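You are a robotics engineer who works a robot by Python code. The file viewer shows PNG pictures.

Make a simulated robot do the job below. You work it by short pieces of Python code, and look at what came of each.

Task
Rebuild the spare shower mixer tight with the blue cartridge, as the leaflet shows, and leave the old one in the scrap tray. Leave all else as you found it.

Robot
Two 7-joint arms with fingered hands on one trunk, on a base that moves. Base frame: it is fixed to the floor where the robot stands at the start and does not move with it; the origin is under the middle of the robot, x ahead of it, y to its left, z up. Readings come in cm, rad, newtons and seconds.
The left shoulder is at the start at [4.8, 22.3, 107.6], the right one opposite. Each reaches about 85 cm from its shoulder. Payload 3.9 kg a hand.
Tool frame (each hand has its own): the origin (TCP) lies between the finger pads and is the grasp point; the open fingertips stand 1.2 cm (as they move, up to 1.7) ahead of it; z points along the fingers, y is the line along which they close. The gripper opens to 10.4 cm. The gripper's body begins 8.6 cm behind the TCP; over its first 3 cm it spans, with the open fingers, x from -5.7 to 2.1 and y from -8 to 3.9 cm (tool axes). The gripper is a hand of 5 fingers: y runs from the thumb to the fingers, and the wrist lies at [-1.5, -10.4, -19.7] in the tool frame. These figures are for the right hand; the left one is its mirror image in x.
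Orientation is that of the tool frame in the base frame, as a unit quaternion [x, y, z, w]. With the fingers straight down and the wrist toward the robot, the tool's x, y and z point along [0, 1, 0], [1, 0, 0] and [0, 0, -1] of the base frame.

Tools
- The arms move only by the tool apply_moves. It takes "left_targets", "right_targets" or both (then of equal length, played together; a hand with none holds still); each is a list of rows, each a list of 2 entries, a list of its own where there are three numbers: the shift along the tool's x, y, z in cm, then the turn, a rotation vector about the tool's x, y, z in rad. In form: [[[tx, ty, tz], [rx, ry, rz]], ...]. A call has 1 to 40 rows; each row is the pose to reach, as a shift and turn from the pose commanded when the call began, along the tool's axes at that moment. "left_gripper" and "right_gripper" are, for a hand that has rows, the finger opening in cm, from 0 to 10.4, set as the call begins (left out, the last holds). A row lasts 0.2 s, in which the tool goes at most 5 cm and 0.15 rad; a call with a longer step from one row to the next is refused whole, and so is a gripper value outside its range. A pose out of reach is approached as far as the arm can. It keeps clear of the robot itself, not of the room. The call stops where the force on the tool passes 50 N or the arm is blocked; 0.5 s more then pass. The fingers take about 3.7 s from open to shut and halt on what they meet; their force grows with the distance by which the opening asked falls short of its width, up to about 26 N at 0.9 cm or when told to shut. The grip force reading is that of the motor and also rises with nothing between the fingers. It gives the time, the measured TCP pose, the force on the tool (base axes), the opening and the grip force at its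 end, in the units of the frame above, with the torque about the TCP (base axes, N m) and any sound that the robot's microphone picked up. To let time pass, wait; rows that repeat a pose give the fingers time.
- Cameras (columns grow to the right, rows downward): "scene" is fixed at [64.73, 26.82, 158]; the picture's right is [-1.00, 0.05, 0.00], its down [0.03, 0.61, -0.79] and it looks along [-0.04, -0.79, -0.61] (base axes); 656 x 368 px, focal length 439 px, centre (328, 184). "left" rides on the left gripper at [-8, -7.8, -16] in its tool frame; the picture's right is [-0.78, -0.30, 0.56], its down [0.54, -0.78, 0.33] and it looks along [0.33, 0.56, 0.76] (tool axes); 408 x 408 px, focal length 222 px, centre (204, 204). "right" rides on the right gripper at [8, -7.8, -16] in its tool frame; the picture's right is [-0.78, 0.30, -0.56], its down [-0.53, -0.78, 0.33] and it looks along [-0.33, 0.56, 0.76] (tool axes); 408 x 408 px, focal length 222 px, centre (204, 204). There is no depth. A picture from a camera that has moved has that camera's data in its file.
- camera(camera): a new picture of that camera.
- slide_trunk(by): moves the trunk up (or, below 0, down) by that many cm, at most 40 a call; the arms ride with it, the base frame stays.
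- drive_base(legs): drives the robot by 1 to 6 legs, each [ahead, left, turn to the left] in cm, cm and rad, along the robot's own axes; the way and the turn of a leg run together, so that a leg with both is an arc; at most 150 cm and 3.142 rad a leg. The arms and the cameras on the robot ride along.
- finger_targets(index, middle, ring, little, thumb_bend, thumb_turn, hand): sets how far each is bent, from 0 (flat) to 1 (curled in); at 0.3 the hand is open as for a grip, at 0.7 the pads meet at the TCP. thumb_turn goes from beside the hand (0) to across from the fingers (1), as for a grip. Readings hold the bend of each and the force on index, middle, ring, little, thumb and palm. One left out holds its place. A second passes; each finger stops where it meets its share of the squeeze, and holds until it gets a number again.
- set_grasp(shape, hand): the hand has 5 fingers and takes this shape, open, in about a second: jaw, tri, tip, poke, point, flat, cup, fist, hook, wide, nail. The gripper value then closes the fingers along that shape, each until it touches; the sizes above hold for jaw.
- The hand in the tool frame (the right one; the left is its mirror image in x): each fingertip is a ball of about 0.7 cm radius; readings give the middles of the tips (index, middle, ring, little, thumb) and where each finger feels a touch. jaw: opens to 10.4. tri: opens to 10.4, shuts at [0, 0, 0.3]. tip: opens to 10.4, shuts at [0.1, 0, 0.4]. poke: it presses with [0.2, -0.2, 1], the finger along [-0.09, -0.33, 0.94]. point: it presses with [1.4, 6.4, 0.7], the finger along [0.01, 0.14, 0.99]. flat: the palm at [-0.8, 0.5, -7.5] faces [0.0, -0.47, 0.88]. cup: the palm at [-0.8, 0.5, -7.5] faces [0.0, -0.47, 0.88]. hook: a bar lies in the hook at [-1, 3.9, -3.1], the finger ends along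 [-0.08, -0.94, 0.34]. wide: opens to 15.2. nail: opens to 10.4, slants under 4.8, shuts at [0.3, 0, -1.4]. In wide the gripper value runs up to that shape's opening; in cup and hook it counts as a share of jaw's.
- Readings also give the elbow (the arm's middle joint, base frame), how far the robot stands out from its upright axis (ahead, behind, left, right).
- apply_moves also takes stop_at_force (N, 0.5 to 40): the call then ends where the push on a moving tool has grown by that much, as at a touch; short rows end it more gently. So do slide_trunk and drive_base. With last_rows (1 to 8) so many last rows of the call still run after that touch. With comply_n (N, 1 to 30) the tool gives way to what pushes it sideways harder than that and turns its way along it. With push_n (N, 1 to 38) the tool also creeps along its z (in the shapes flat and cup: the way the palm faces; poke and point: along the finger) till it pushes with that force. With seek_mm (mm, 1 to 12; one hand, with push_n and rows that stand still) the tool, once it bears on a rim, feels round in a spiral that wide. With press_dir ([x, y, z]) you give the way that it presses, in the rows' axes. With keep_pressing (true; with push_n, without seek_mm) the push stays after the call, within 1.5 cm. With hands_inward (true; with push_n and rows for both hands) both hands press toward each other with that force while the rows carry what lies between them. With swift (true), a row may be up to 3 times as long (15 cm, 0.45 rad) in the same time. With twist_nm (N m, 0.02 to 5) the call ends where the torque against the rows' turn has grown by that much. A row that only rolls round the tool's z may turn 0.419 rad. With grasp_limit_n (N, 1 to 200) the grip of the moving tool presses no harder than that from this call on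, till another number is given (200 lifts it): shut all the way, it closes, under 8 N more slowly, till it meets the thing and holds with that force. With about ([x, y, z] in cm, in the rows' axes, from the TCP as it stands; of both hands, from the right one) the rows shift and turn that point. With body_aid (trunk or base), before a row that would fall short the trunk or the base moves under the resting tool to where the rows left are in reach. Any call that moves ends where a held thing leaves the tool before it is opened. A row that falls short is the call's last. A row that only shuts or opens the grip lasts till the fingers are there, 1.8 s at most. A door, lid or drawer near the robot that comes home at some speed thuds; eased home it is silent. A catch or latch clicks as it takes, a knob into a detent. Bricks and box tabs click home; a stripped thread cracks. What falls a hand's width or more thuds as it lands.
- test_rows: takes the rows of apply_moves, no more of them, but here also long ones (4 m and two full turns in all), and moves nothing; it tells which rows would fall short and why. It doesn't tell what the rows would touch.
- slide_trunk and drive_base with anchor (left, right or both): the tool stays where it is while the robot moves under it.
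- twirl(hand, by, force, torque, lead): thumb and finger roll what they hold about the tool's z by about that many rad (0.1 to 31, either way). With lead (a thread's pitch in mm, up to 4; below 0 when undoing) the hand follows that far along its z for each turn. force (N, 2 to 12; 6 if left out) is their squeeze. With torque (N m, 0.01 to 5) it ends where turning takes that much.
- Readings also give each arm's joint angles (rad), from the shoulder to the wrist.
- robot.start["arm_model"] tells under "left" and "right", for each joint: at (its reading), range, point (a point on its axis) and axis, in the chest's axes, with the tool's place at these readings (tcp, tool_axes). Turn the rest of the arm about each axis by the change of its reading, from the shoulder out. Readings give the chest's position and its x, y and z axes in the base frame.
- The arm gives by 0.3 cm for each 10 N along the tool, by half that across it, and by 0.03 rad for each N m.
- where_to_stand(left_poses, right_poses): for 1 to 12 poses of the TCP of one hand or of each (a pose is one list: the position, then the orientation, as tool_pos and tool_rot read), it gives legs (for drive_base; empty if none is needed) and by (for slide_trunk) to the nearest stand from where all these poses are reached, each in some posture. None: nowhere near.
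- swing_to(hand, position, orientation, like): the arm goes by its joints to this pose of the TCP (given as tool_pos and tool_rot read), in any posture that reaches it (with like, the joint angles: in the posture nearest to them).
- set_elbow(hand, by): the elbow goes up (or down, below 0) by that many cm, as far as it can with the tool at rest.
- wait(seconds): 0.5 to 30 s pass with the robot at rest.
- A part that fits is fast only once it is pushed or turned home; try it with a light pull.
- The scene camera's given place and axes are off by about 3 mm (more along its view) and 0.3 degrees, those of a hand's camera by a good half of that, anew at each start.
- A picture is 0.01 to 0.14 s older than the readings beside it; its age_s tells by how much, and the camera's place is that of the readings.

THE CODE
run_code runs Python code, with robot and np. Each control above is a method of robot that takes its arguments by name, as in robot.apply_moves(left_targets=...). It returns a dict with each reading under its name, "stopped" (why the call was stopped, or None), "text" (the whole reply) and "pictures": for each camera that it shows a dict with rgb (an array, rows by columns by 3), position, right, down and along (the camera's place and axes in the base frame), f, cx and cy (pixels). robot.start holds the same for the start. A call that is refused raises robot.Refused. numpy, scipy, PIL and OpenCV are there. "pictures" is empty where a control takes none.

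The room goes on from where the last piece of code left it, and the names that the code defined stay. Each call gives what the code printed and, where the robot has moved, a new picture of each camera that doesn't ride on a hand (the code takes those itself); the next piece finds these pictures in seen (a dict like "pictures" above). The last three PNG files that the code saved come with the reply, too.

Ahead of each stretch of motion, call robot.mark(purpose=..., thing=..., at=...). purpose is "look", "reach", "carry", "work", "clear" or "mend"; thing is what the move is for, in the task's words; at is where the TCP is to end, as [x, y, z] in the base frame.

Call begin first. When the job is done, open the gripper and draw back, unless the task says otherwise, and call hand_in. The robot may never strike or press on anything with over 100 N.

Request:
begin()

```text
The code runs in /workdir/runs/start0.
t: 0.0
left_tool_pos: [43.5, -2.68, 108.65]
left_tool_rot: [0.706, 0.708, -0.001, -0.001]
left_wrist_force: [0.0, -0.9, -0.2]
left_torque: [0.0, 0.01, 0.01]
left_width: 10.39
left_grip_force: 0.1
left_shape: jaw
left_bend: [0.3, 0.3, 0.3, 0.3, 0.3, 0.97]
left_finger forces: [0.0, 0.1, 0.0, 0.0, 0.0, 0.0]
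left_fingertips: [[-0.57, 5.78, 0.36], [1.13, 5.86, 0.32], [2.82, 6.03, -0.01], [4.3, 5.66, -1.91], [-0.05, -5.88, 0.2]]
left_joint angles: [1.925, 0.176, -1.112, 1.812, 1.218, -2.011, 1.459]
left_elbow: [36.63, 26.32, 115.64]
right_tool_pos: [30.91, -40.42, 109.56]
right_tool_rot: [0.707, 0.707, 0.0, 0.0]
right_wrist_force: [-0.1, -0.1, 0.4]
right_torque: [-0.01, -0.01, 0.03]
right_width: 10.37
right_grip_force: 0.0
right_shape: jaw
right_bend: [0.3, 0.3, 0.3, 0.3, 0.3, 0.97]
right_finger forces: [0.1, 0.0, 0.0, 0.0, 0.0, 0.0]
right_fingertips: [[0.59, 5.76, 0.24], [-1.14, 5.93, 0.35], [-2.82, 5.93, 0.05], [-4.27, 5.65, -1.92], [0.0, -5.88, 0.18]]
right_joint angles: [0.333, 1.466, 0.803, 2.169, 1.695, -1.916, 0.557]
right_elbow: [6.41, -54.72, 106.1]
trunk travel left (down, up): [-19.8, 19.3]
robot x, y, heading: [-0.14, 0.2, 0.002]
stands out: [51.2, 41.6, 32.4, 62.1]
chest position: [1.06, -0.33, 108.14]
chest axes: [[0.9909, 0.0003, -0.1347], [0.0, 1.0, 0.0021], [0.1347, -0.002, 0.9909]]
at 0 s; pictures: scene
```

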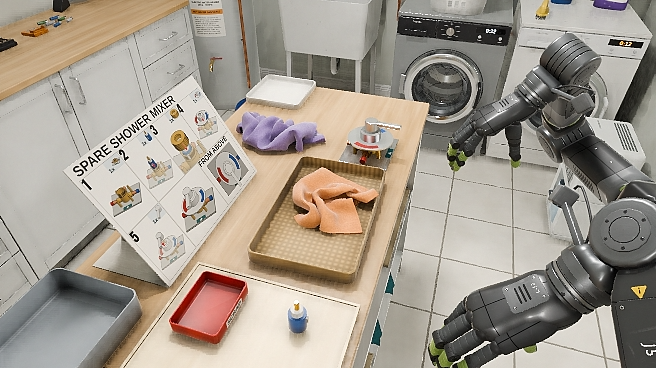

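```python
from PIL import Image
import json
print(robot.start.keys())
print(robot.start['arm_model'])
def save(p,name,scale=2,crop=None):
    im=Image.fromarray(p['rgb'])
    if crop: im=im.crop(crop)
    im=im.resize((int(im.width*scale),int(im.height*scale)),Image.LANCZOS)
    im.save(name)
P={}
for c in ['scene','left','right']:
    r=robot.camera(camera=c)
    p=r['pictures'][c]
    P[c]=p
    print({k:v for k,v in p.items() if k!='rgb'})
    save(p,c+'.png',2.5)
```

```text
dict_keys(['stopped', 'text', 't', 'left_tool_pos', 'left_tool_rot', 'left_wrist_force', 'left_torque', 'left_width', 'left_grip_force', 'left_shape', 'left_bend', 'left_finger forces', 'left_fingertips', 'left_joint angles', 'left_elbow', 'right_tool_pos', 'right_tool_rot', 'right_wrist_force', 'right_torque', 'right_width', 'right_grip_force', 'right_shape', 'right_bend', 'right_finger forces', 'right_fingertips', 'right_joint angles', 'right_elbow', 'trunk travel left (down, up)', 'robot x, y, heading', 'stands out', 'chest position', 'chest axes', 'pictures', 'arm_model'])
{'left': {'at': [1.92562, 0.17541, -1.11247, 1.81078, 1.21737, -2.00992, 1.45944], 'range': [[-1.15192, 2.96706], [-0.40143, 2.56563], [-2.56563, 2.56563], [0.03491, 2.51327], [-2.86234, 2.86234], [-2.00713, 2.00713], [-3.00197, 3.00197]], 'point': [[3.92, 15.58, 0.02], [3.92, 22.53, 0.01], [12.99, 24.25, 3.37], [34.14, 26.5, 12.17], [33.74, 17.72, 16.7], [29.08, -0.75, 24.43], [32.94, -0.76, 20.52]], 'axis': [[-0.0003, -1.0, 0.002], [-0.3482, 0.002, 0.9374], [-0.9231, -0.175, -0.3425], [0.3845, -0.4374, -0.8129], [0.2267, 0.8984, -0.3761], [-0.7065, -0.1141, -0.6985], [-0.7032, 0.0019, 0.711]], 'slides': [False, False, False, False, False, False, False], 'tcp': [42.07, -2.3, 6.29], 'tool_axes': [[-0.0008, 1.0, -0.0034], [0.991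, 0.0013, 0.1337], [0.1337, -0.0033, -0.991]]}, 'right': {'at': [0.33423, 1.4659, 0.80268, 2.16979, 1.69437, -1.91724, 0.55746], 'range': [[-1.15192, 2.96706], [-0.40143, 2.56563], [-2.56563, 2.56563], [0.03491, 2.51327], [-2.86234, 2.86234], [-2.00713, 2.00713], [-3.00197, 3.00197]], 'point': [[3.91, -15.13, 0.08], [3.91, -22.08, 0.1], [4.24, -31.86, -0.85], [5.87, -54.82, -1.27], [9.58, -51.7, 7.35], [16.33, -41.42, 23.82], [20.2, -41.44, 19.91]], 'axis': [[-0.0003, -1.0, 0.002], [-0.9444, -0.0004, -0.3287], [0.0342, -0.9947, -0.0969], [-0.9064, -0.0717, 0.4163], [0.3285, 0.5, 0.8013], [0.3754, -0.8476, 0.3751], [0.7037, -0.0028, -0.7105]], 'slides': [False, False, False, False, False, False, False], 'tcp': [29.33, -39.99, 5.68], 'tool_axes': [[0.0006, 1.0, -0.0033], [0.9909, -0.0002, 0.1344], [0.1344, -0.0033, -0.9909]]}}
{'position': array([ 64.73,  26.82, 158.  ]), 'right': array([-0.9988,  0.0484,  0.    ]), 'down': array([ 0.0297,  0.6119, -0.7904]), 'along': array([-0.0383, -0.7894, -0.6126]), 'f': 438.8, 'cx': 328.0, 'cy': 184.0, 'age_s': 0.027}
{'position': array([ 35.83, -10.78, 124.56]), 'right': array([-0.2972, -0.7758, -0.5565]), 'down': array([-0.7779,  0.5347, -0.33  ]), 'along': array([ 0.5537,  0.3349, -0.7625]), 'f': 222.3, 'cx': 204.0, 'cy': 204.0, 'age_s': 0.05}
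{'position': array([ 23.15, -32.44, 125.49]), 'right': array([ 0.2961, -0.7758,  0.5572]), 'down': array([-0.7772, -0.5348, -0.3317]), 'along': array([ 0.5552, -0.3348, -0.7614]), 'f': 222.3, 'cx': 204.0, 'cy': 204.0, 'age_s': 0.023}
at 0 s; pictures: scene.png, left.png, right.png
```

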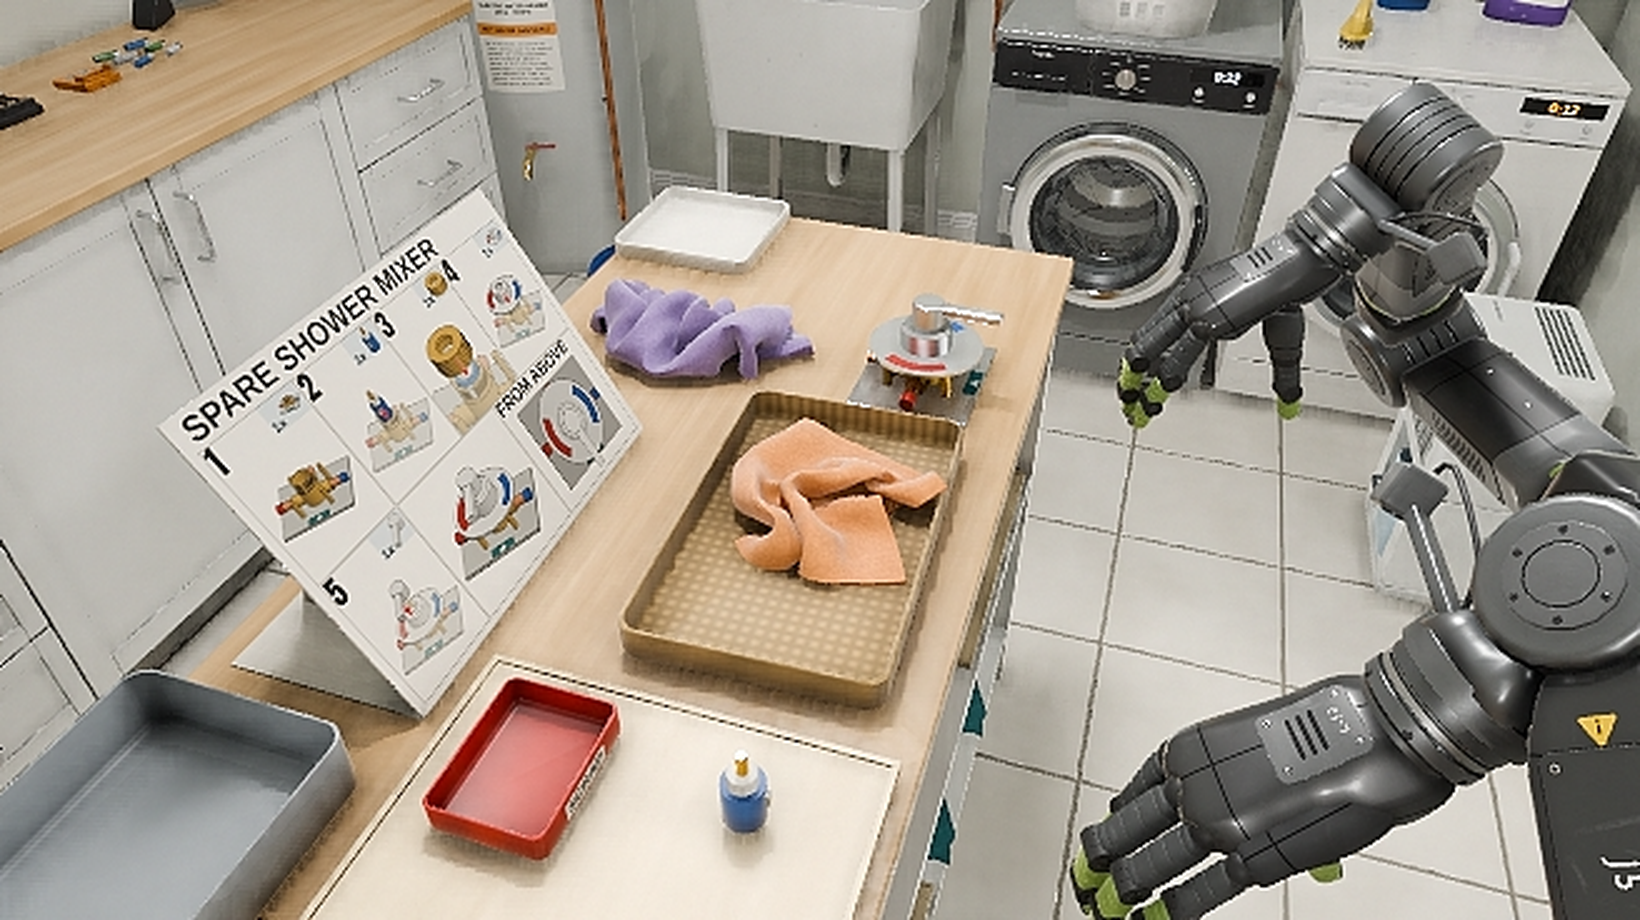

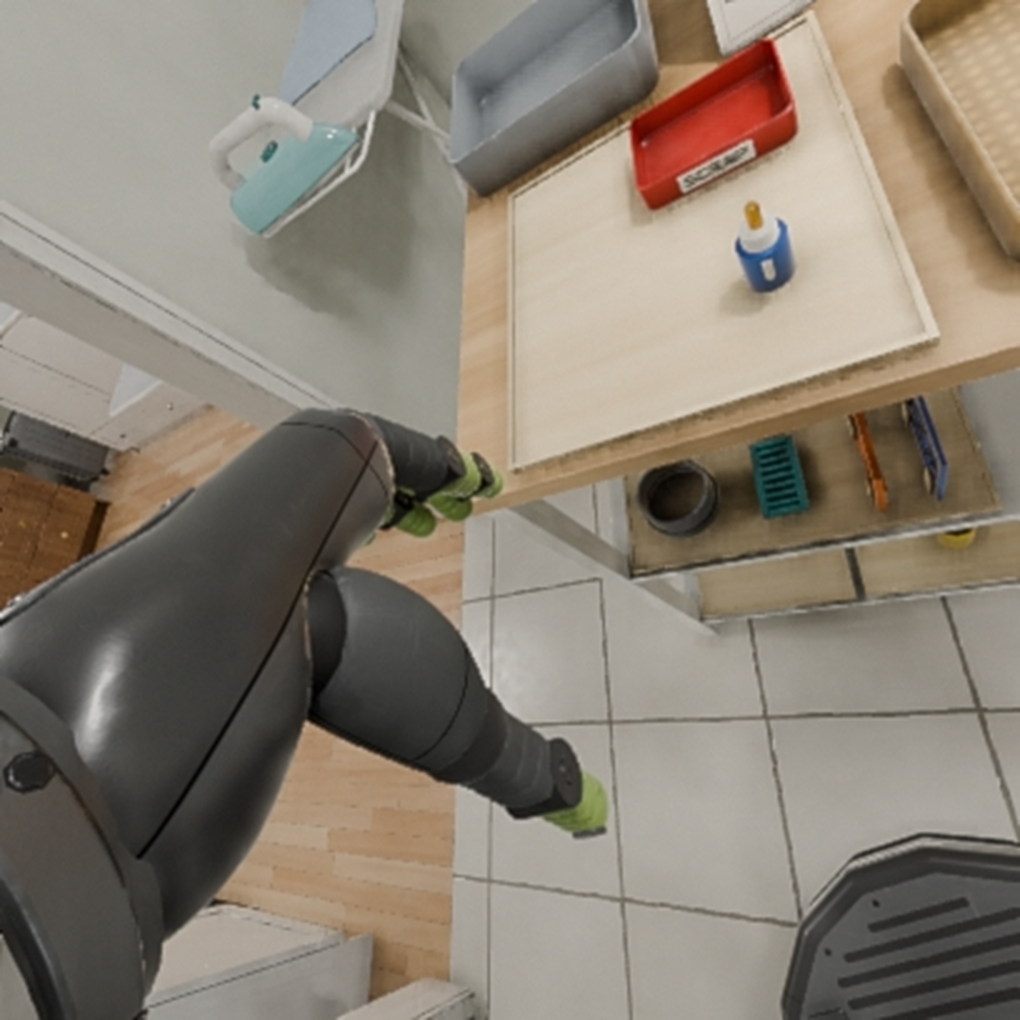

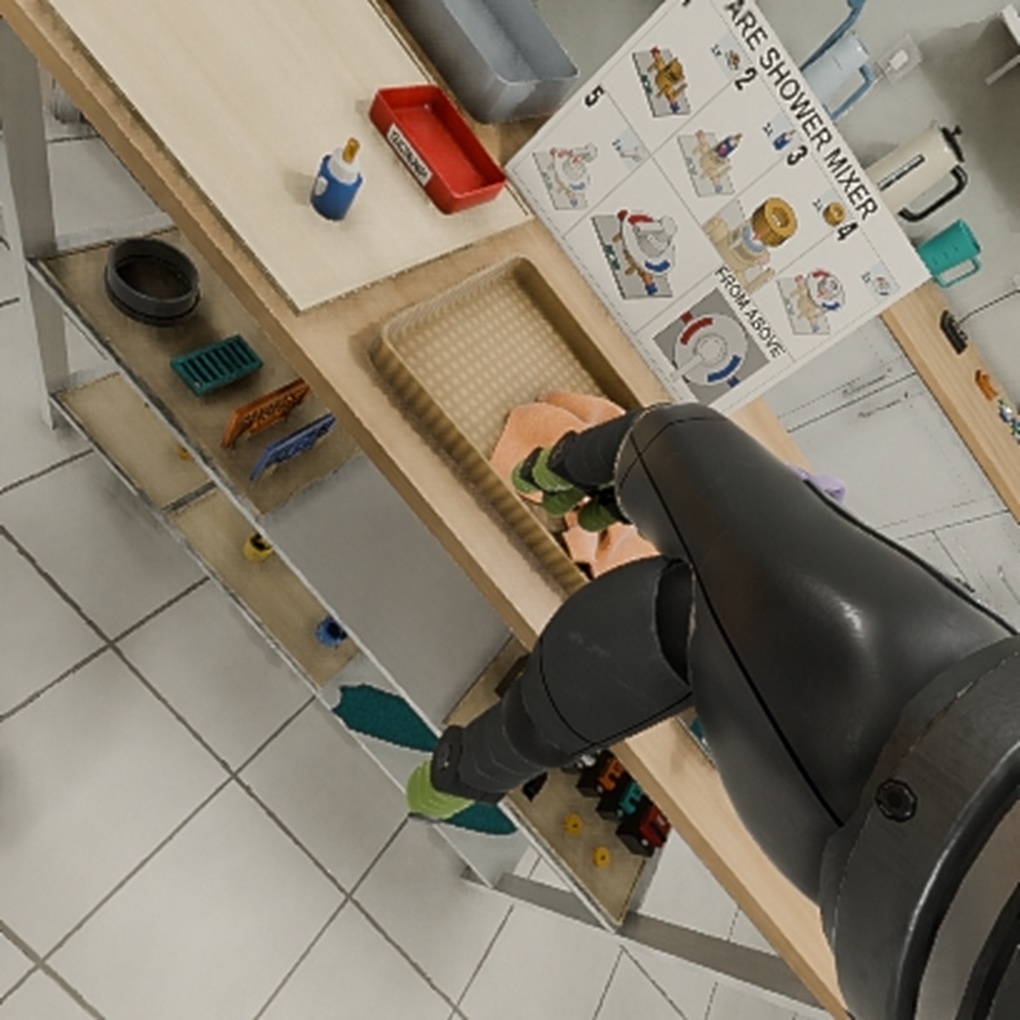

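```python
import cv2
def grab(c,n=6):
    acc=None
    for i in range(n):
        p=robot.camera(camera=c)['pictures'][c]
        a=p['rgb'].astype(float)
        acc=a if acc is None else acc+a
    p=dict(p); p['rgb']=np.clip(acc/n,0,255).astype(np.uint8)
    return p
for c in P: P[c]=grab(c)
P0=dict(P)
def rect(p,pts,W,H,name):
    M=cv2.getPerspectiveTransform(np.float32(pts),np.float32([[0,0],[W,0],[W,H],[0,H]]))
    o=cv2.warpPerspective(p['rgb'],M,(W,H),flags=cv2.INTER_LANCZOS4)
    Image.fromarray(o).save(name)
rect(P['scene'],np.array([[158,428],[478,186],[642,430],[420,716]])/2.5-0.3,1500,1050,'leaf.png')
save(P['scene'],'mixer.png',12,(325,105,415,180))
save(P['right'],'leafr.png',7,(200,0,380,170))
```

```text
at 0 s; pictures: leaf.png, mixer.png, leafr.png
```

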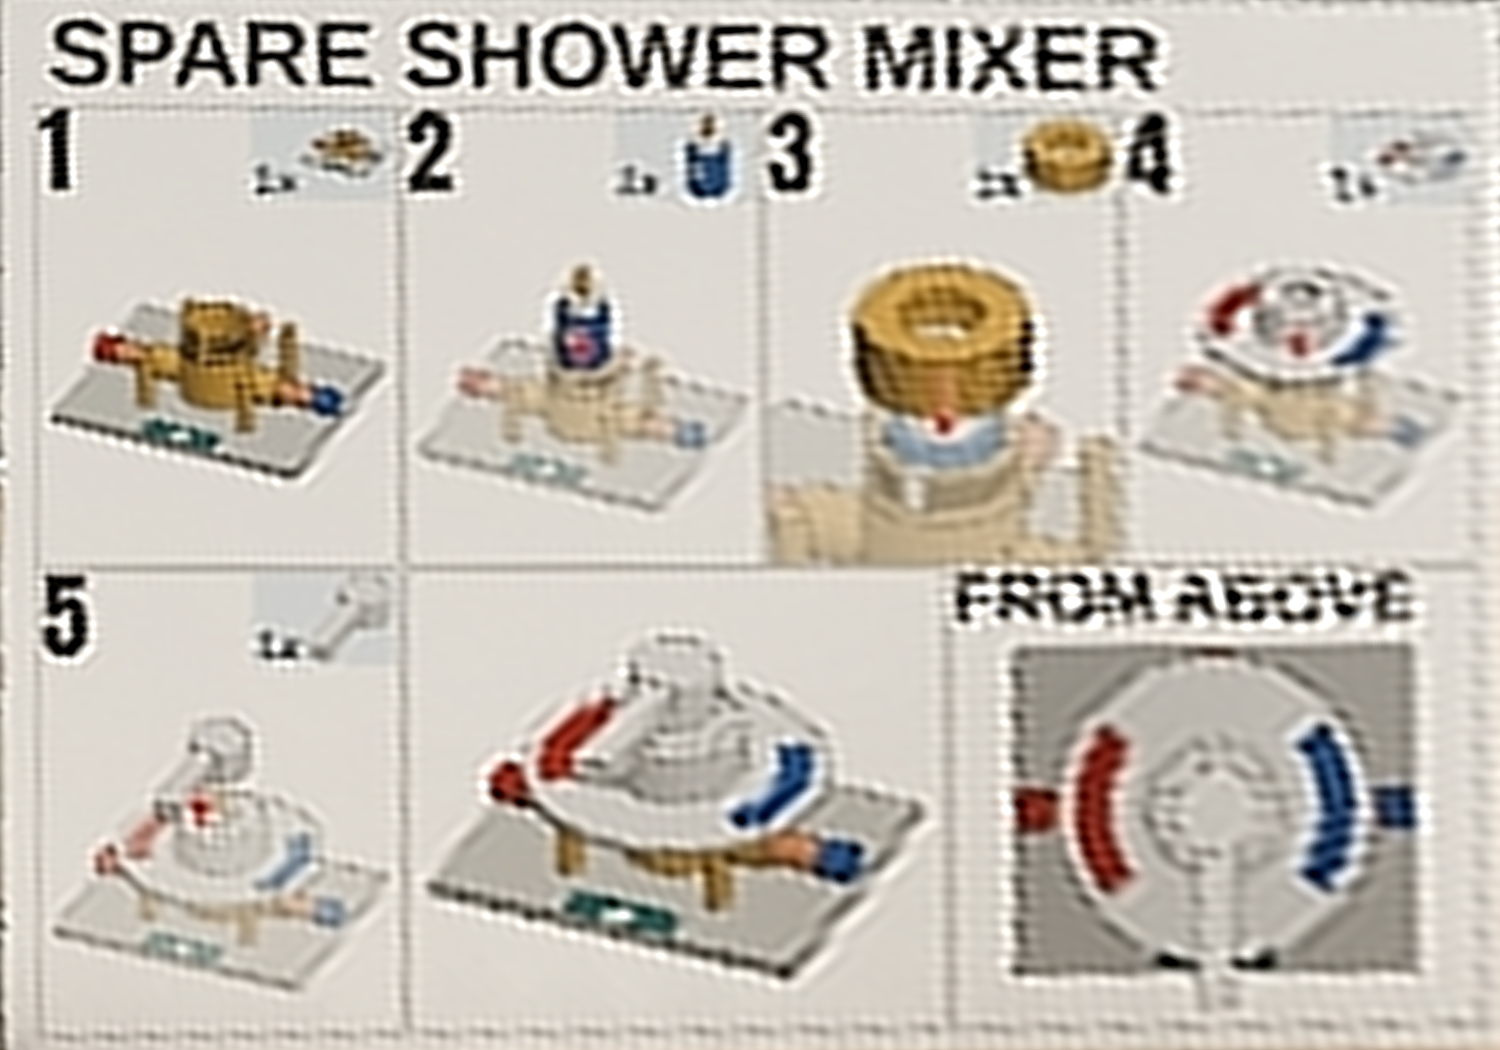

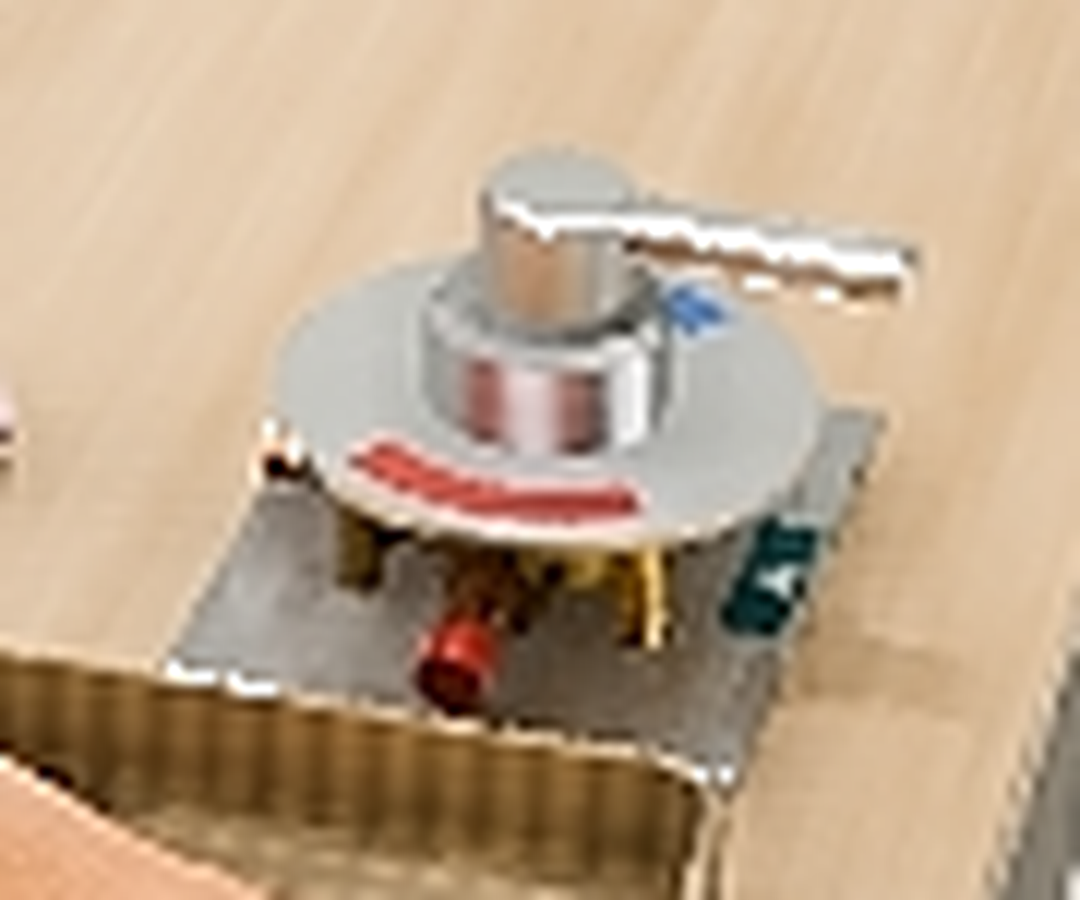

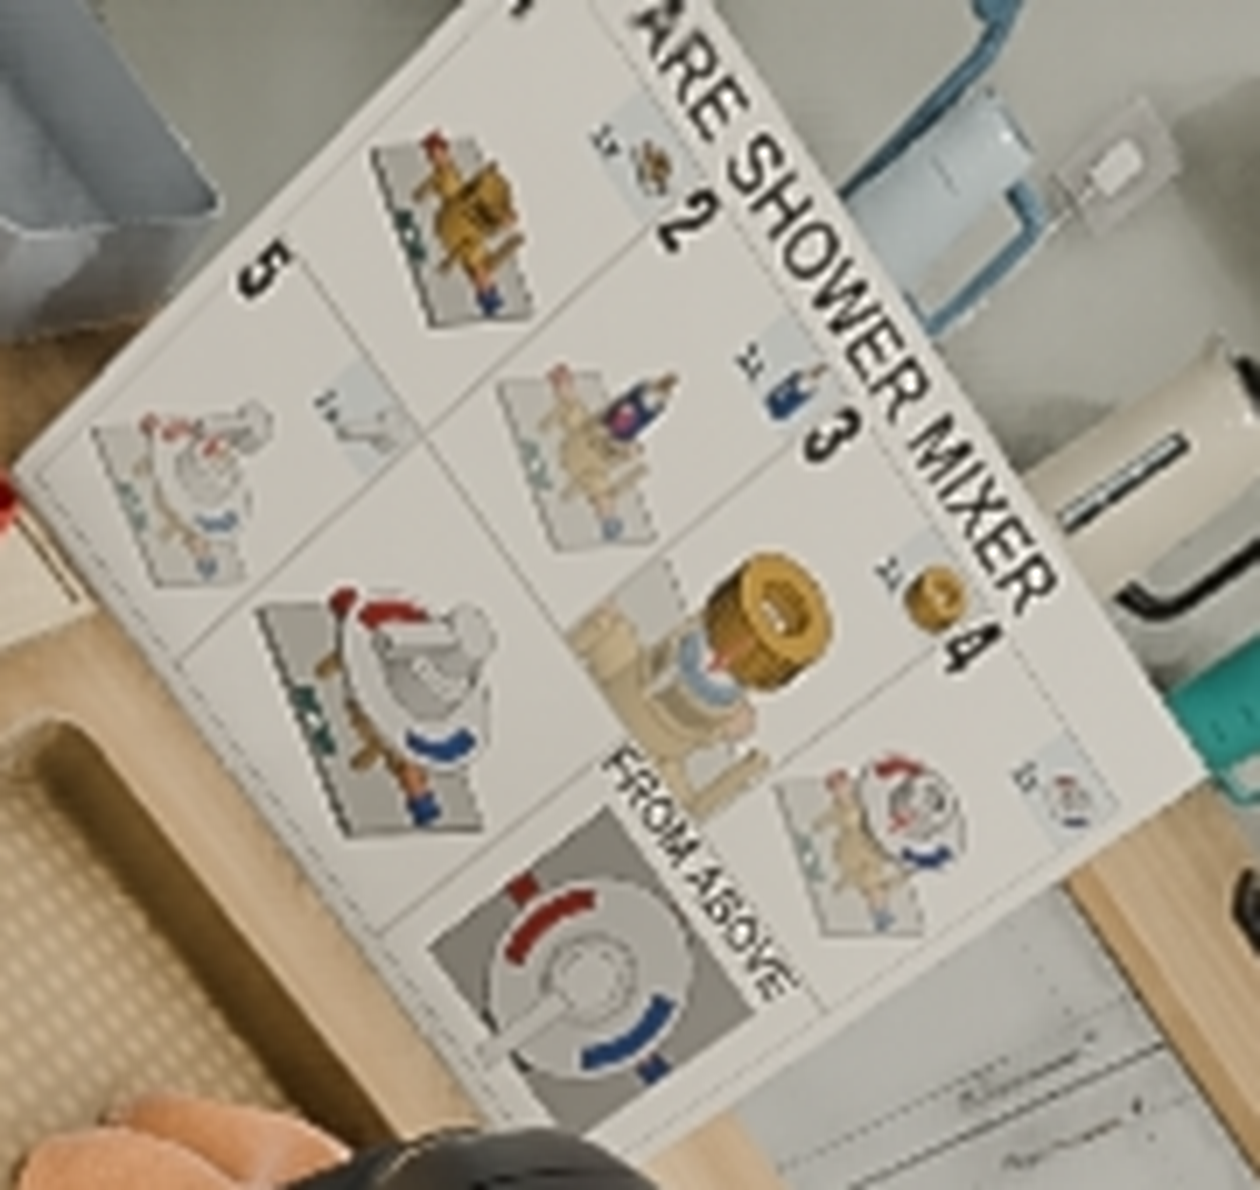

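```python
from scipy.spatial.transform import Rotation as Rot
np.set_printoptions(precision=2,suppress=True)
def ray(p,u,v):
    d=p['along']+p['right']*(u-p['cx'])/p['f']+p['down']*(v-p['cy'])/p['f']
    return np.array(p['position'],float),d/np.linalg.norm(d)
def onz(p,u,v,z):
    o,d=ray(p,u,v); return o+d*(z-o[2])/d[2]
def proj(p,X):
    d=np.array(X,float)-p['position']
    z=d@p['along']
    return np.stack([p['cx']+p['f']*(d@p['right'])/z,p['cy']+p['f']*(d@p['down'])/z],-1)
def tri(obs):
    A=np.zeros((3,3));b=np.zeros(3)
    for p,u,v in obs:
        o,d=ray(p,u,v);M=np.eye(3)-np.outer(d,d);A+=M;b+=M@o
    X=np.linalg.solve(A,b)
    return X,[np.round(proj(p,X)-[u,v],1) for p,u,v in obs]
S,L,R=P0['scene'],P0['left'],P0['right']
k=2.5
print('stem top',tri([(S,741/k,755/k),(L,752/k,205/k),(R,354/k,141/k)]))
print('board corner near right',tri([(S,899/k,763/k),(L,939/k,338/k),(R,298/k,310/k)]))
print('board corner far right',tri([(S,497/k,657/k),(L,811/k,12/k),(R,533/k,215/k)]))
print('leaflet bottom left',tri([(S,420/k,716/k),(L,724/k,55/k),(R,505/k,167/k)]))
save(S,'a.png',10,(260,280,340,350))
save(L,'b.png',12,(280,65,340,130))
save(R,'c.png',12,(105,40,165,105))
```

```text
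stem top (array([ 67.81, -21.82,  93.9 ]), [array([0.9, 0.8]), array([-0.9, -0.9]), array([0.5, 0.8])])
board corner near right (array([ 55.73, -25.7 ,  86.88]), [array([1.5, 1.2]), array([-1.3, -1.7]), array([0.8, 0.8])])
board corner far right (array([ 89.08, -38.13,  87.38]), [array([ 0.4, -0.1]), array([-1.3, -0.8]), array([-0.3,  0.9])])
leaflet bottom left (array([ 94.35, -32.47,  86.57]), [array([0.8, 0.9]), array([-1.1, -1.2]), array([0.1, 0.9])])
at 0 s; pictures: a.png, b.png, c.png
```

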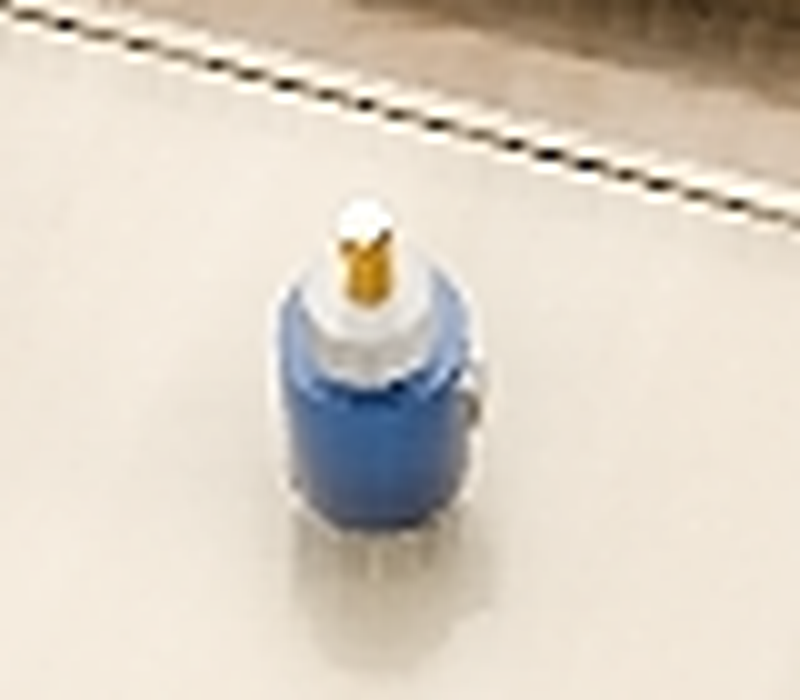

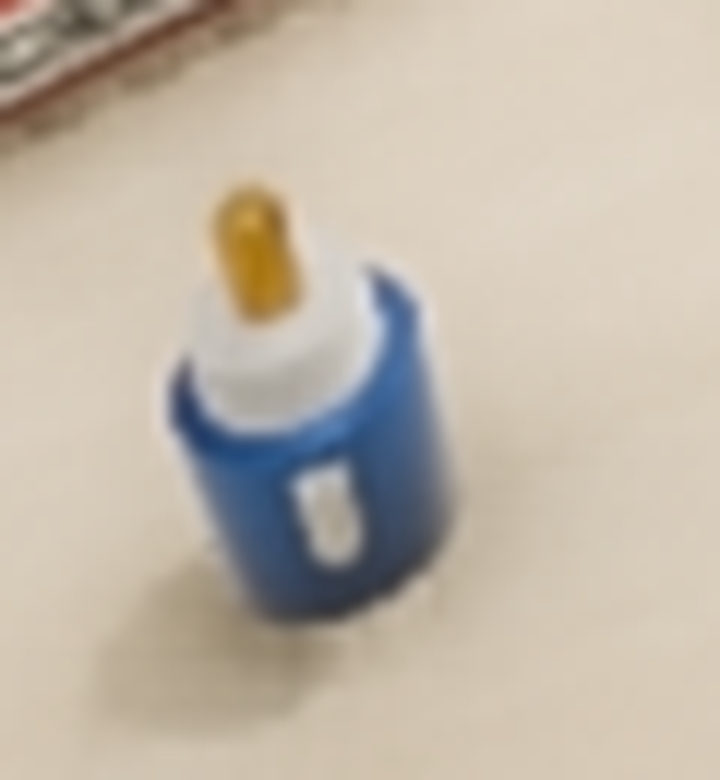

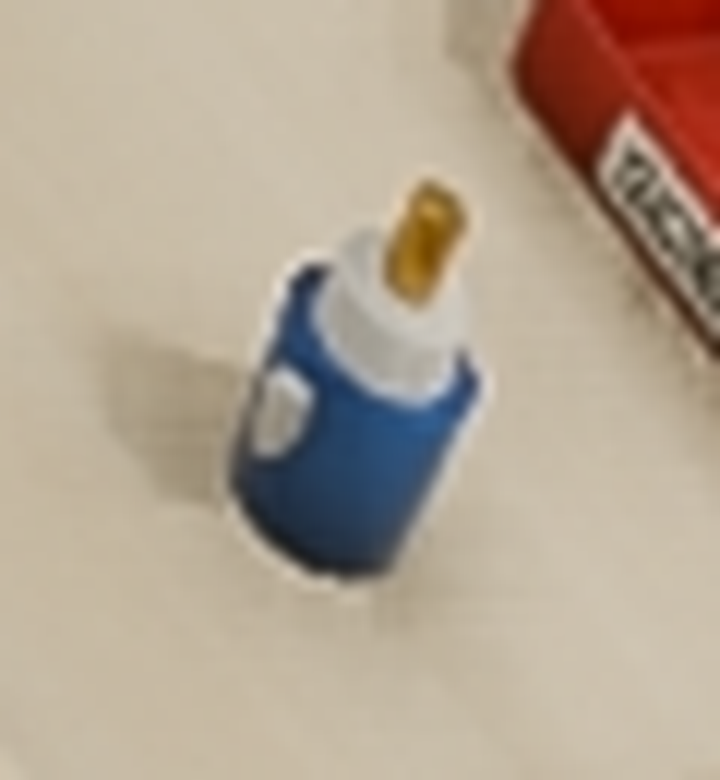

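```python
def topview(p,z,xr,yr,s,name,grid=10):
    # image: up = +x, left = +y
    xs=np.arange(xr[1],xr[0],-1/s); ys=np.arange(yr[1],yr[0],-1/s)
    X,Y=np.meshgrid(xs,ys,indexing='ij')
    uv=proj(p,np.stack([X,Y,np.full_like(X,z)],-1)).astype(np.float32)-0.5
    o=cv2.remap(p['rgb'],uv[...,0],uv[...,1],cv2.INTER_CUBIC)
    o=np.ascontiguousarray(o)
    if grid:
        ov=o.copy()
        for x in np.arange(np.ceil(xr[0]/grid)*grid,xr[1],grid):
            r=int((xr[1]-x)*s); cv2.line(ov,(0,r),(o.shape[1],r),(0,160,0),1); cv2.putText(o,'%g'%x,(2,r-2),0,0.5,(0,0,255),1); cv2.putText(ov,'%g'%x,(2,r-2),0,0.5,(0,0,255),1)
        for y in np.arange(np.ceil(yr[0]/grid)*grid,yr[1],grid):
            c=int((yr[1]-y)*s); cv2.line(ov,(c,0),(c,o.shape[0]),(0,160,0),1); cv2.putText(o,'%g'%y,(c+2,14),0,0.5,(0,0,255),1); cv2.putText(ov,'%g'%y,(c+2,14),0,0.5,(0,0,255),1)
        o=cv2.addWeighted(o,0.55,ov,0.45,0)
    if name: Image.fromarray(o).save(name)
    return o
topview(S,86,(10,120),(-130,30),9,'a.png')
topview(L,86,(10,120),(-130,30),9,'b.png')
topview(R,86,(10,120),(-130,30),9,'c.png')
```

```text
at 0 s; pictures: a.png, b.png, c.png
```

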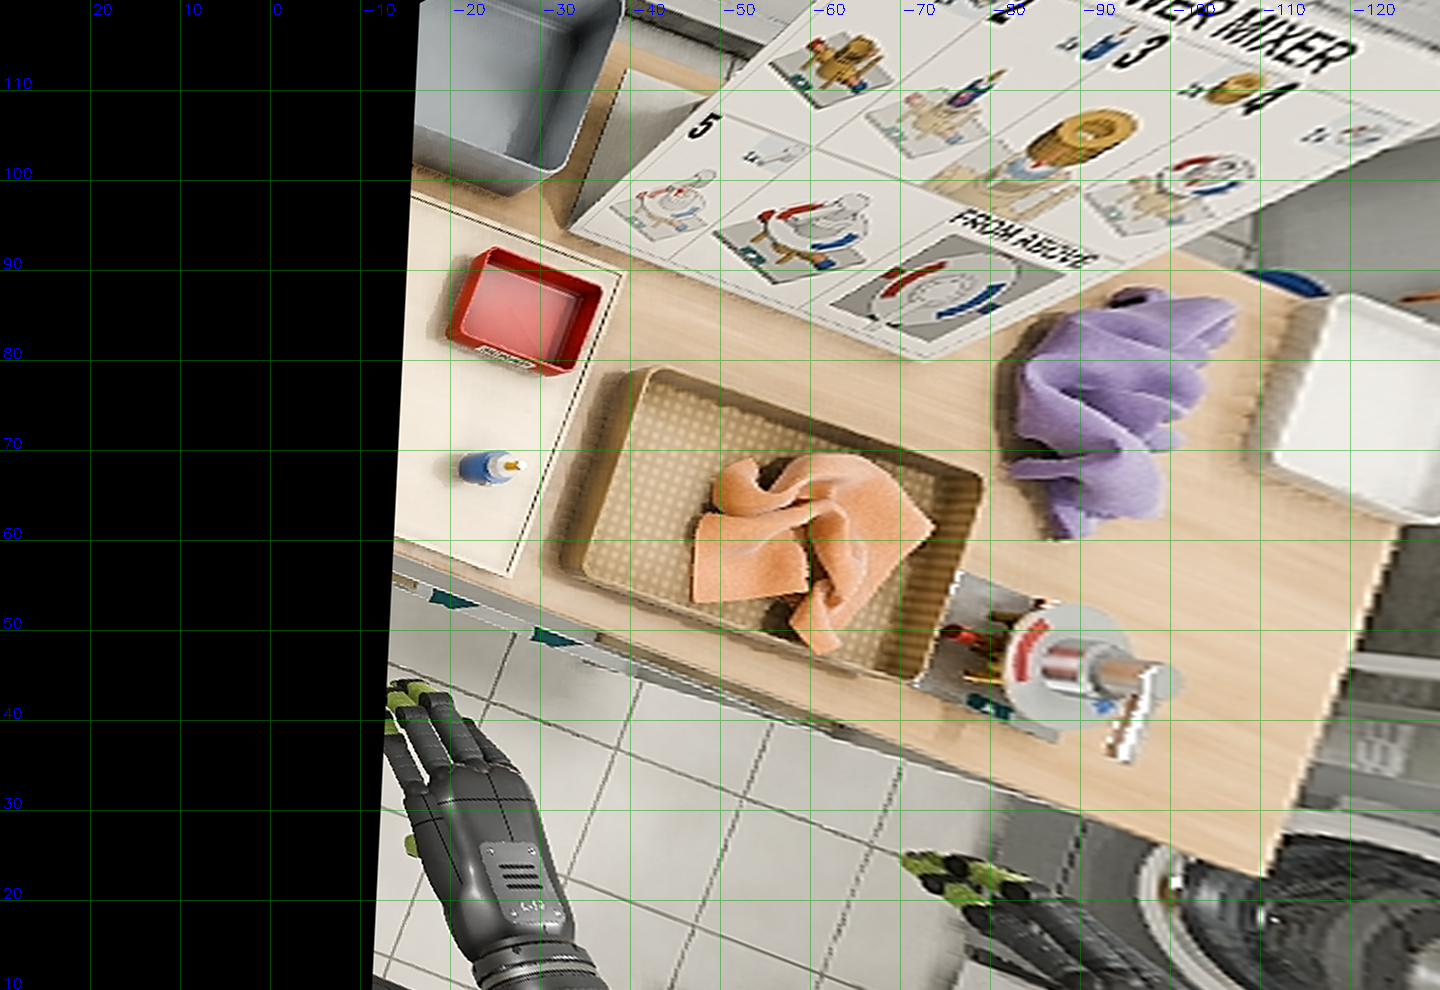

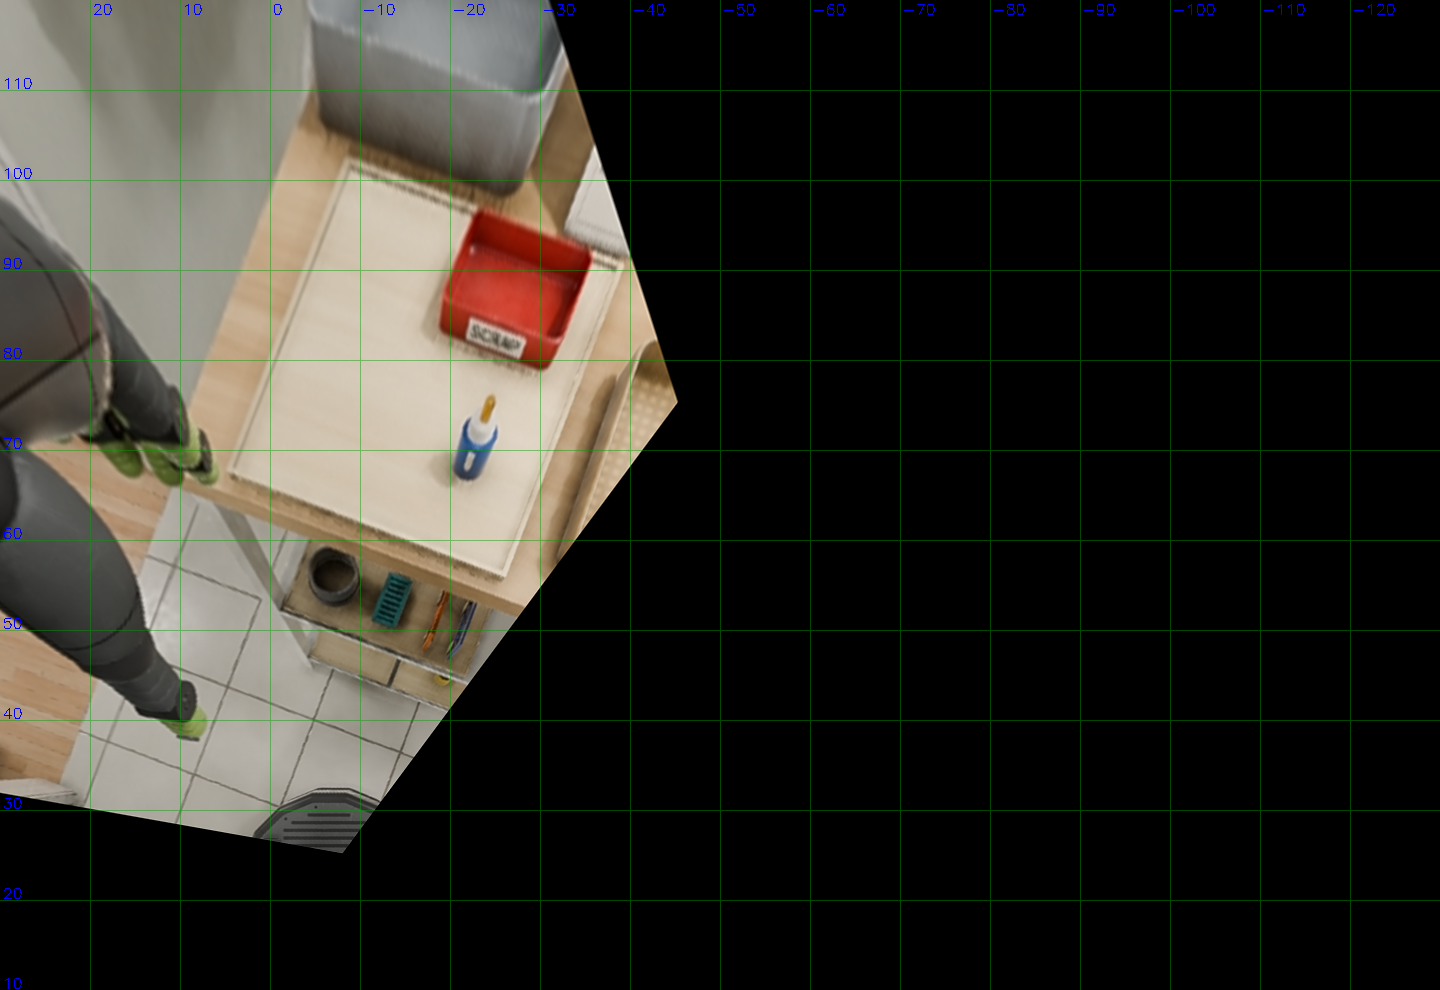

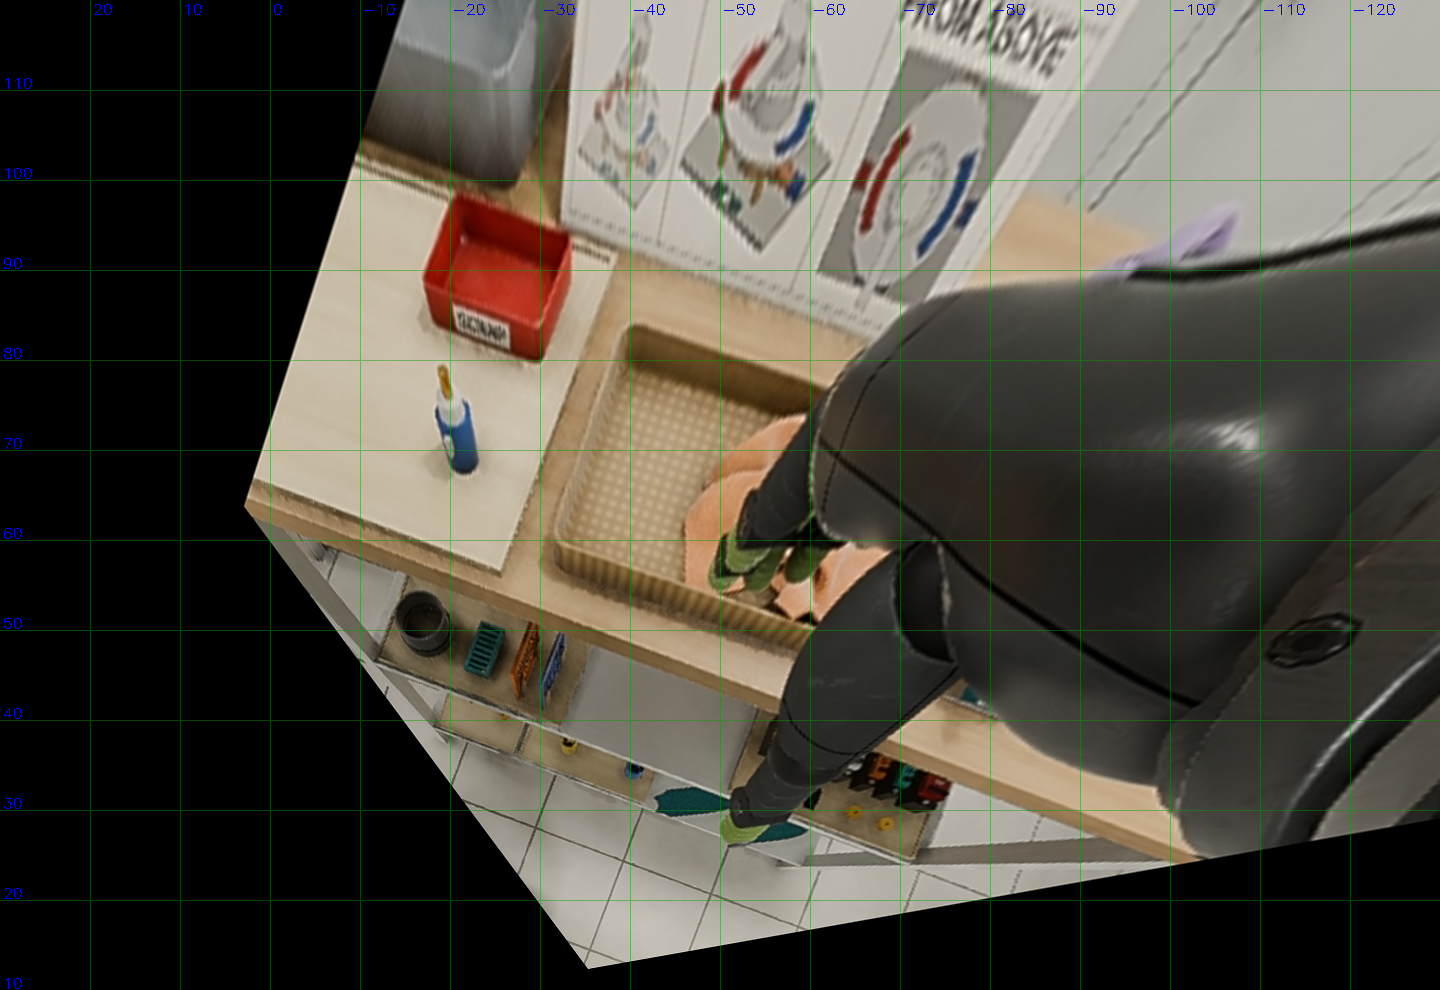

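```python
from scipy.optimize import least_squares
AM=robot.start['arm_model']
def fk(h,q,pts=False):
    m=AM[h]; Rm=np.eye(3); t=np.zeros(3); PP=[]
    for i in range(7):
        a=np.array(m['axis'][i]);a/=np.linalg.norm(a);p=np.array(m['point'][i])
        PP.append(Rm@p+t)
        Ri=Rot.from_rotvec(a*(q[i]-m['at'][i])).as_matrix()
        t=Rm@(p-Ri@p)+t; Rm=Rm@Ri
    T=Rot.from_matrix(np.array(m['tool_axes']).T).as_matrix()
    if pts: return Rm@np.array(m['tcp'])+t, Rm@T, np.array(PP)
    return Rm@np.array(m['tcp'])+t, Rm@T
st=robot.start
Cp=np.array(st['chest position']);Ca=np.array(st['chest axes']).T
for h in ['left','right']:
    p,Rm=fk(h,st[h+'_joint angles']); print(Cp+Ca@p, Rot.from_matrix(Ca@Rm).as_quat())
RD=np.array([[0,1,0],[1,0,0],[0,0,-1.]])
def Rz(a): return Rot.from_rotvec([0,0,a]).as_matrix()
def down(yaw): return Rz(yaw)@RD
def ik(h,pos,Rt,Cp,Ca,q0=None,w=0.3):
    rg=np.array(AM[h]['range']);mid=rg.mean(1);half=(rg[:,1]-rg[:,0])/2
    pl=Ca.T@(pos-Cp);Rl=Ca.T@Rt
    def f(q):
        p,Rm=fk(h,q)
        return np.r_[p-pl,30*Rot.from_matrix(Rm.T@Rl).as_rotvec(),w*((q-mid)/half)**3]
    if q0 is None:q0=AM[h]['at']
    s=least_squares(f,np.clip(q0,rg[:,0]+1e-3,rg[:,1]-1e-3),bounds=(rg[:,0],rg[:,1]),max_nfev=60)
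    q=s.x
    return q,np.linalg.norm(s.fun[:6]),np.min(half-abs(q-mid)),Cp+Ca@fk(h,q,True)[2][3]
for px in [(552,238),(575,255),(548,185),(640,170)]:
    print(px,onz(S,*px,0),onz(S,*px,55))
for px in [(590,118),(630,122),(645,165)]: print(px,onz(S,*px,55))
print('base front',onz(L,880/2.5,840/2.5,20),onz(L,880/2.5,840/2.5,30))
for dz in [0,10,18]:
  for ahead in [45,55]:
    print('dz',dz,'ahead',ahead)
    for h,y,yaws in [('right',-20,[-0.6,0,0.6,1.2,1.7]),('left',-20,[0,-0.6,-1.2]),('left',42,[0,-0.6])]:
        out=[]
        for yaw in yaws:
            q,e,mg,el=ik(h,np.array([ahead,y,94.]),down(yaw),Cp+[0,0,dz],Ca)
            out.append('%.1f:e%.1f m%.2f ez%.0f'%(yaw,e,mg,el[2]))
        print(' ',h,y,out)
```

```text
[ 43.57  -2.59 108.68] [ 0.71  0.71 -0.   -0.  ]
[ 30.91 -40.31 109.73] [ 0.71  0.71 -0.   -0.  ]
(552, 238) [ -56.47 -126.62    0.  ] [-14.28 -73.21  55.  ]
(575, 255) [ -62.38 -114.68    0.  ] [-18.13 -65.42  55.  ]
(548, 185) [ -73.88 -169.58    0.  ] [ -25.63 -101.22   55.  ]
(640, 170) [-136.86 -181.52    0.  ] [ -66.68 -108.99   55.  ]
(590, 118) [ -68.61 -151.04   55.  ]
(630, 122) [ -85.36 -146.43   55.  ]
(645, 165) [ -70.82 -112.25   55.  ]
base front [27.48 -0.09 20.  ] [28.28 -1.11 30.  ]
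dz 0 ahead 45
  right -20 ['-0.6:e0.0 m0.12 ez124', '0.0:e0.0 m0.24 ez123', '0.6:e0.0 m0.35 ez121', '1.2:e0.0 m0.57 ez105', '1.7:e0.0 m0.57 ez106']
  left -20 ['0.0:e0.0 m0.13 ez117', '-0.6:e0.0 m0.32 ez113', '-1.2:e0.0 m0.39 ez110']
  left 42 ['0.0:e0.0 m0.49 ez108', '-0.6:e0.0 m0.72 ez107']
dz 0 ahead 55
  right -20 ['-0.6:e0.0 m0.03 ez122', '0.0:e0.0 m0.18 ez122', '0.6:e0.0 m0.26 ez121', '1.2:e0.0 m0.70 ez105', '1.7:e0.0 m0.46 ez107']
  left -20 ['0.0:e0.0 m0.09 ez113', '-0.6:e0.0 m0.26 ez111', '-1.2:e0.0 m0.27 ez109']
  left 42 ['0.0:e0.0 m0.79 ez107', '-0.6:e0.0 m0.75 ez106']
dz 10 ahead 45
  right -20 ['-0.6:e0.0 m0.29 ez120', '0.0:e0.0 m0.23 ez129', '0.6:e0.0 m0.34 ez111', '1.2:e0.0 m0.56 ez110', '1.7:e0.0 m0.69 ez111']
  left -20 ['0.0:e0.0 m0.13 ez117', '-0.6:e0.0 m0.32 ez114', '-1.2:e0.0 m0.40 ez112']
  left 42 ['0.0:e0.0 m0.48 ez115', '-0.6:e0.0 m0.71 ez113']
dz 10 ahead 55
  right -20 ['-0.6:e0.0 m0.45 ez118', '0.0:e0.0 m0.61 ez113', '0.6:e0.0 m0.73 ez109', '1.2:e0.0 m0.82 ez110', '1.7:e0.0 m0.57 ez111']
  left -20 ['0.0:e0.0 m0.09 ez115', '-0.6:e0.0 m0.26 ez113', '-1.2:e0.0 m0.27 ez112']
  left 42 ['0.0:e0.0 m0.84 ez113', '-0.6:e0.0 m0.90 ez111']
dz 18 ahead 45
  right -20 ['-0.6:e0.0 m0.31 ez119', '0.0:e0.0 m0.30 ez115', '0.6:e0.0 m0.41 ez114', '1.2:e0.0 m0.63 ez114', '1.7:e0.0 m0.76 ez115']
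  left -20 ['0.0:e0.0 m0.14 ez116', '-0.6:e0.0 m0.31 ez114', '-1.2:e0.0 m0.38 ez113']
  left 42 ['0.0:e0.0 m0.55 ez122', '-0.6:e0.0 m0.77 ez119']
dz 18 ahead 55
  right -20 ['-0.6:e0.0 m0.48 ez119', '0.0:e0.0 m0.67 ez115', '0.6:e0.0 m0.79 ez113', '1.2:e0.0 m0.89 ez113', '1.7:e0.0 m0.63 ez115']
  left -20 ['0.0:e0.0 m0.07 ez116', '-0.6:e0.0 m0.24 ez115', '-1.2:e0.0 m0.25 ez116']
  left 42 ['0.0:e0.0 m0.90 ez117', '-0.6:e0.0 m0.98 ez114']
at 0 s; pictures: none, as the robot has not moved
```

```python
TH=-0.351
Nn=np.array([np.cos(TH),np.sin(TH),0]);Uu=np.array([-np.sin(TH),np.cos(TH),0]);Zz=np.array([0,0,1.])
def B(n,u,z): return n*Nn+u*Uu+z*Zz
def toB(X): return np.array([np.dot(X,Nn),np.dot(X,Uu),X[2]])
goal=B(22,-43,0)
v=Rz(-TH/2)@goal/np.sinc(TH/2/np.pi)
endR=goal+Rz(TH)@np.array(st['right_tool_pos'])+[0,0,10]
robot.mark(purpose='reach',thing='spare shower mixer',at=[float(x) for x in endR])
r=robot.slide_trunk(by=10)
r=robot.drive_base(legs=[[float(v[0]),float(v[1]),TH]])
print(r['text'])
last=r
P1={c:grab(c) for c in ['scene','left','right']}
save(P1['left'],'a.png',2.5);save(P1['right'],'b.png',2.5)
```

```text
t: 5.0
left_tool_pos: [45.65, -64.94, 118.6]
left_tool_rot: [0.82, 0.573, -0.001, -0.003]
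left_wrist_force: [0.4, -0.1, 0.3]
left_torque: [0.02, 0.02, -0.01]
left_width: 10.39
left_grip_force: 0.1
left_shape: jaw
left_bend: [0.3, 0.3, 0.3, 0.3, 0.3, 0.97]
left_finger forces: [0.0, 0.0, 0.0, 0.0, 0.1, 0.0]
left_fingertips: [[-0.57, 5.78, 0.36], [1.13, 5.86, 0.32], [2.82, 6.03, -0.01], [4.3, 5.66, -1.91], [-0.05, -5.88, 0.2]]
left_joint angles: [1.752, 0.161, -1.079, 1.737, 1.112, -2.009, 1.351]
left_elbow: [46.63, -35.12, 124.37]
right_tool_pos: [20.83, -95.84, 119.64]
right_tool_rot: [0.821, 0.572, 0.001, 0.0]
right_wrist_force: [-0.5, 0.4, -0.7]
right_torque: [-0.04, -0.02, 0.03]
right_width: 10.37
right_grip_force: 0.0
right_shape: jaw
right_bend: [0.3, 0.3, 0.3, 0.3, 0.3, 0.97]
right_finger forces: [0.1, 0.0, 0.1, 0.1, 0.0, 0.0]
right_fingertips: [[0.59, 5.76, 0.24], [-1.14, 5.93, 0.35], [-2.82, 5.93, 0.05], [-4.27, 5.65, -1.92], [0.0, -5.88, 0.18]]
right_joint angles: [0.482, 1.484, 0.457, 2.136, 1.635, -1.834, 0.546]
right_elbow: [-9.12, -100.99, 117.36]
trunk travel left (down, up): [-29.9, 9.2]
robot x, y, heading: [5.58, -47.46, -0.353]
stands out: [51.2, 36.8, 32.1, 62.0]
chest position: [3.75, -46.73, 118.47]
chest axes: [[0.9382, -0.3444, -0.0325], [0.3447, 0.9387, 0.001], [0.0301, -0.0121, 0.9995]]
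at 5 s; pictures: scene, a.png, b.png
```

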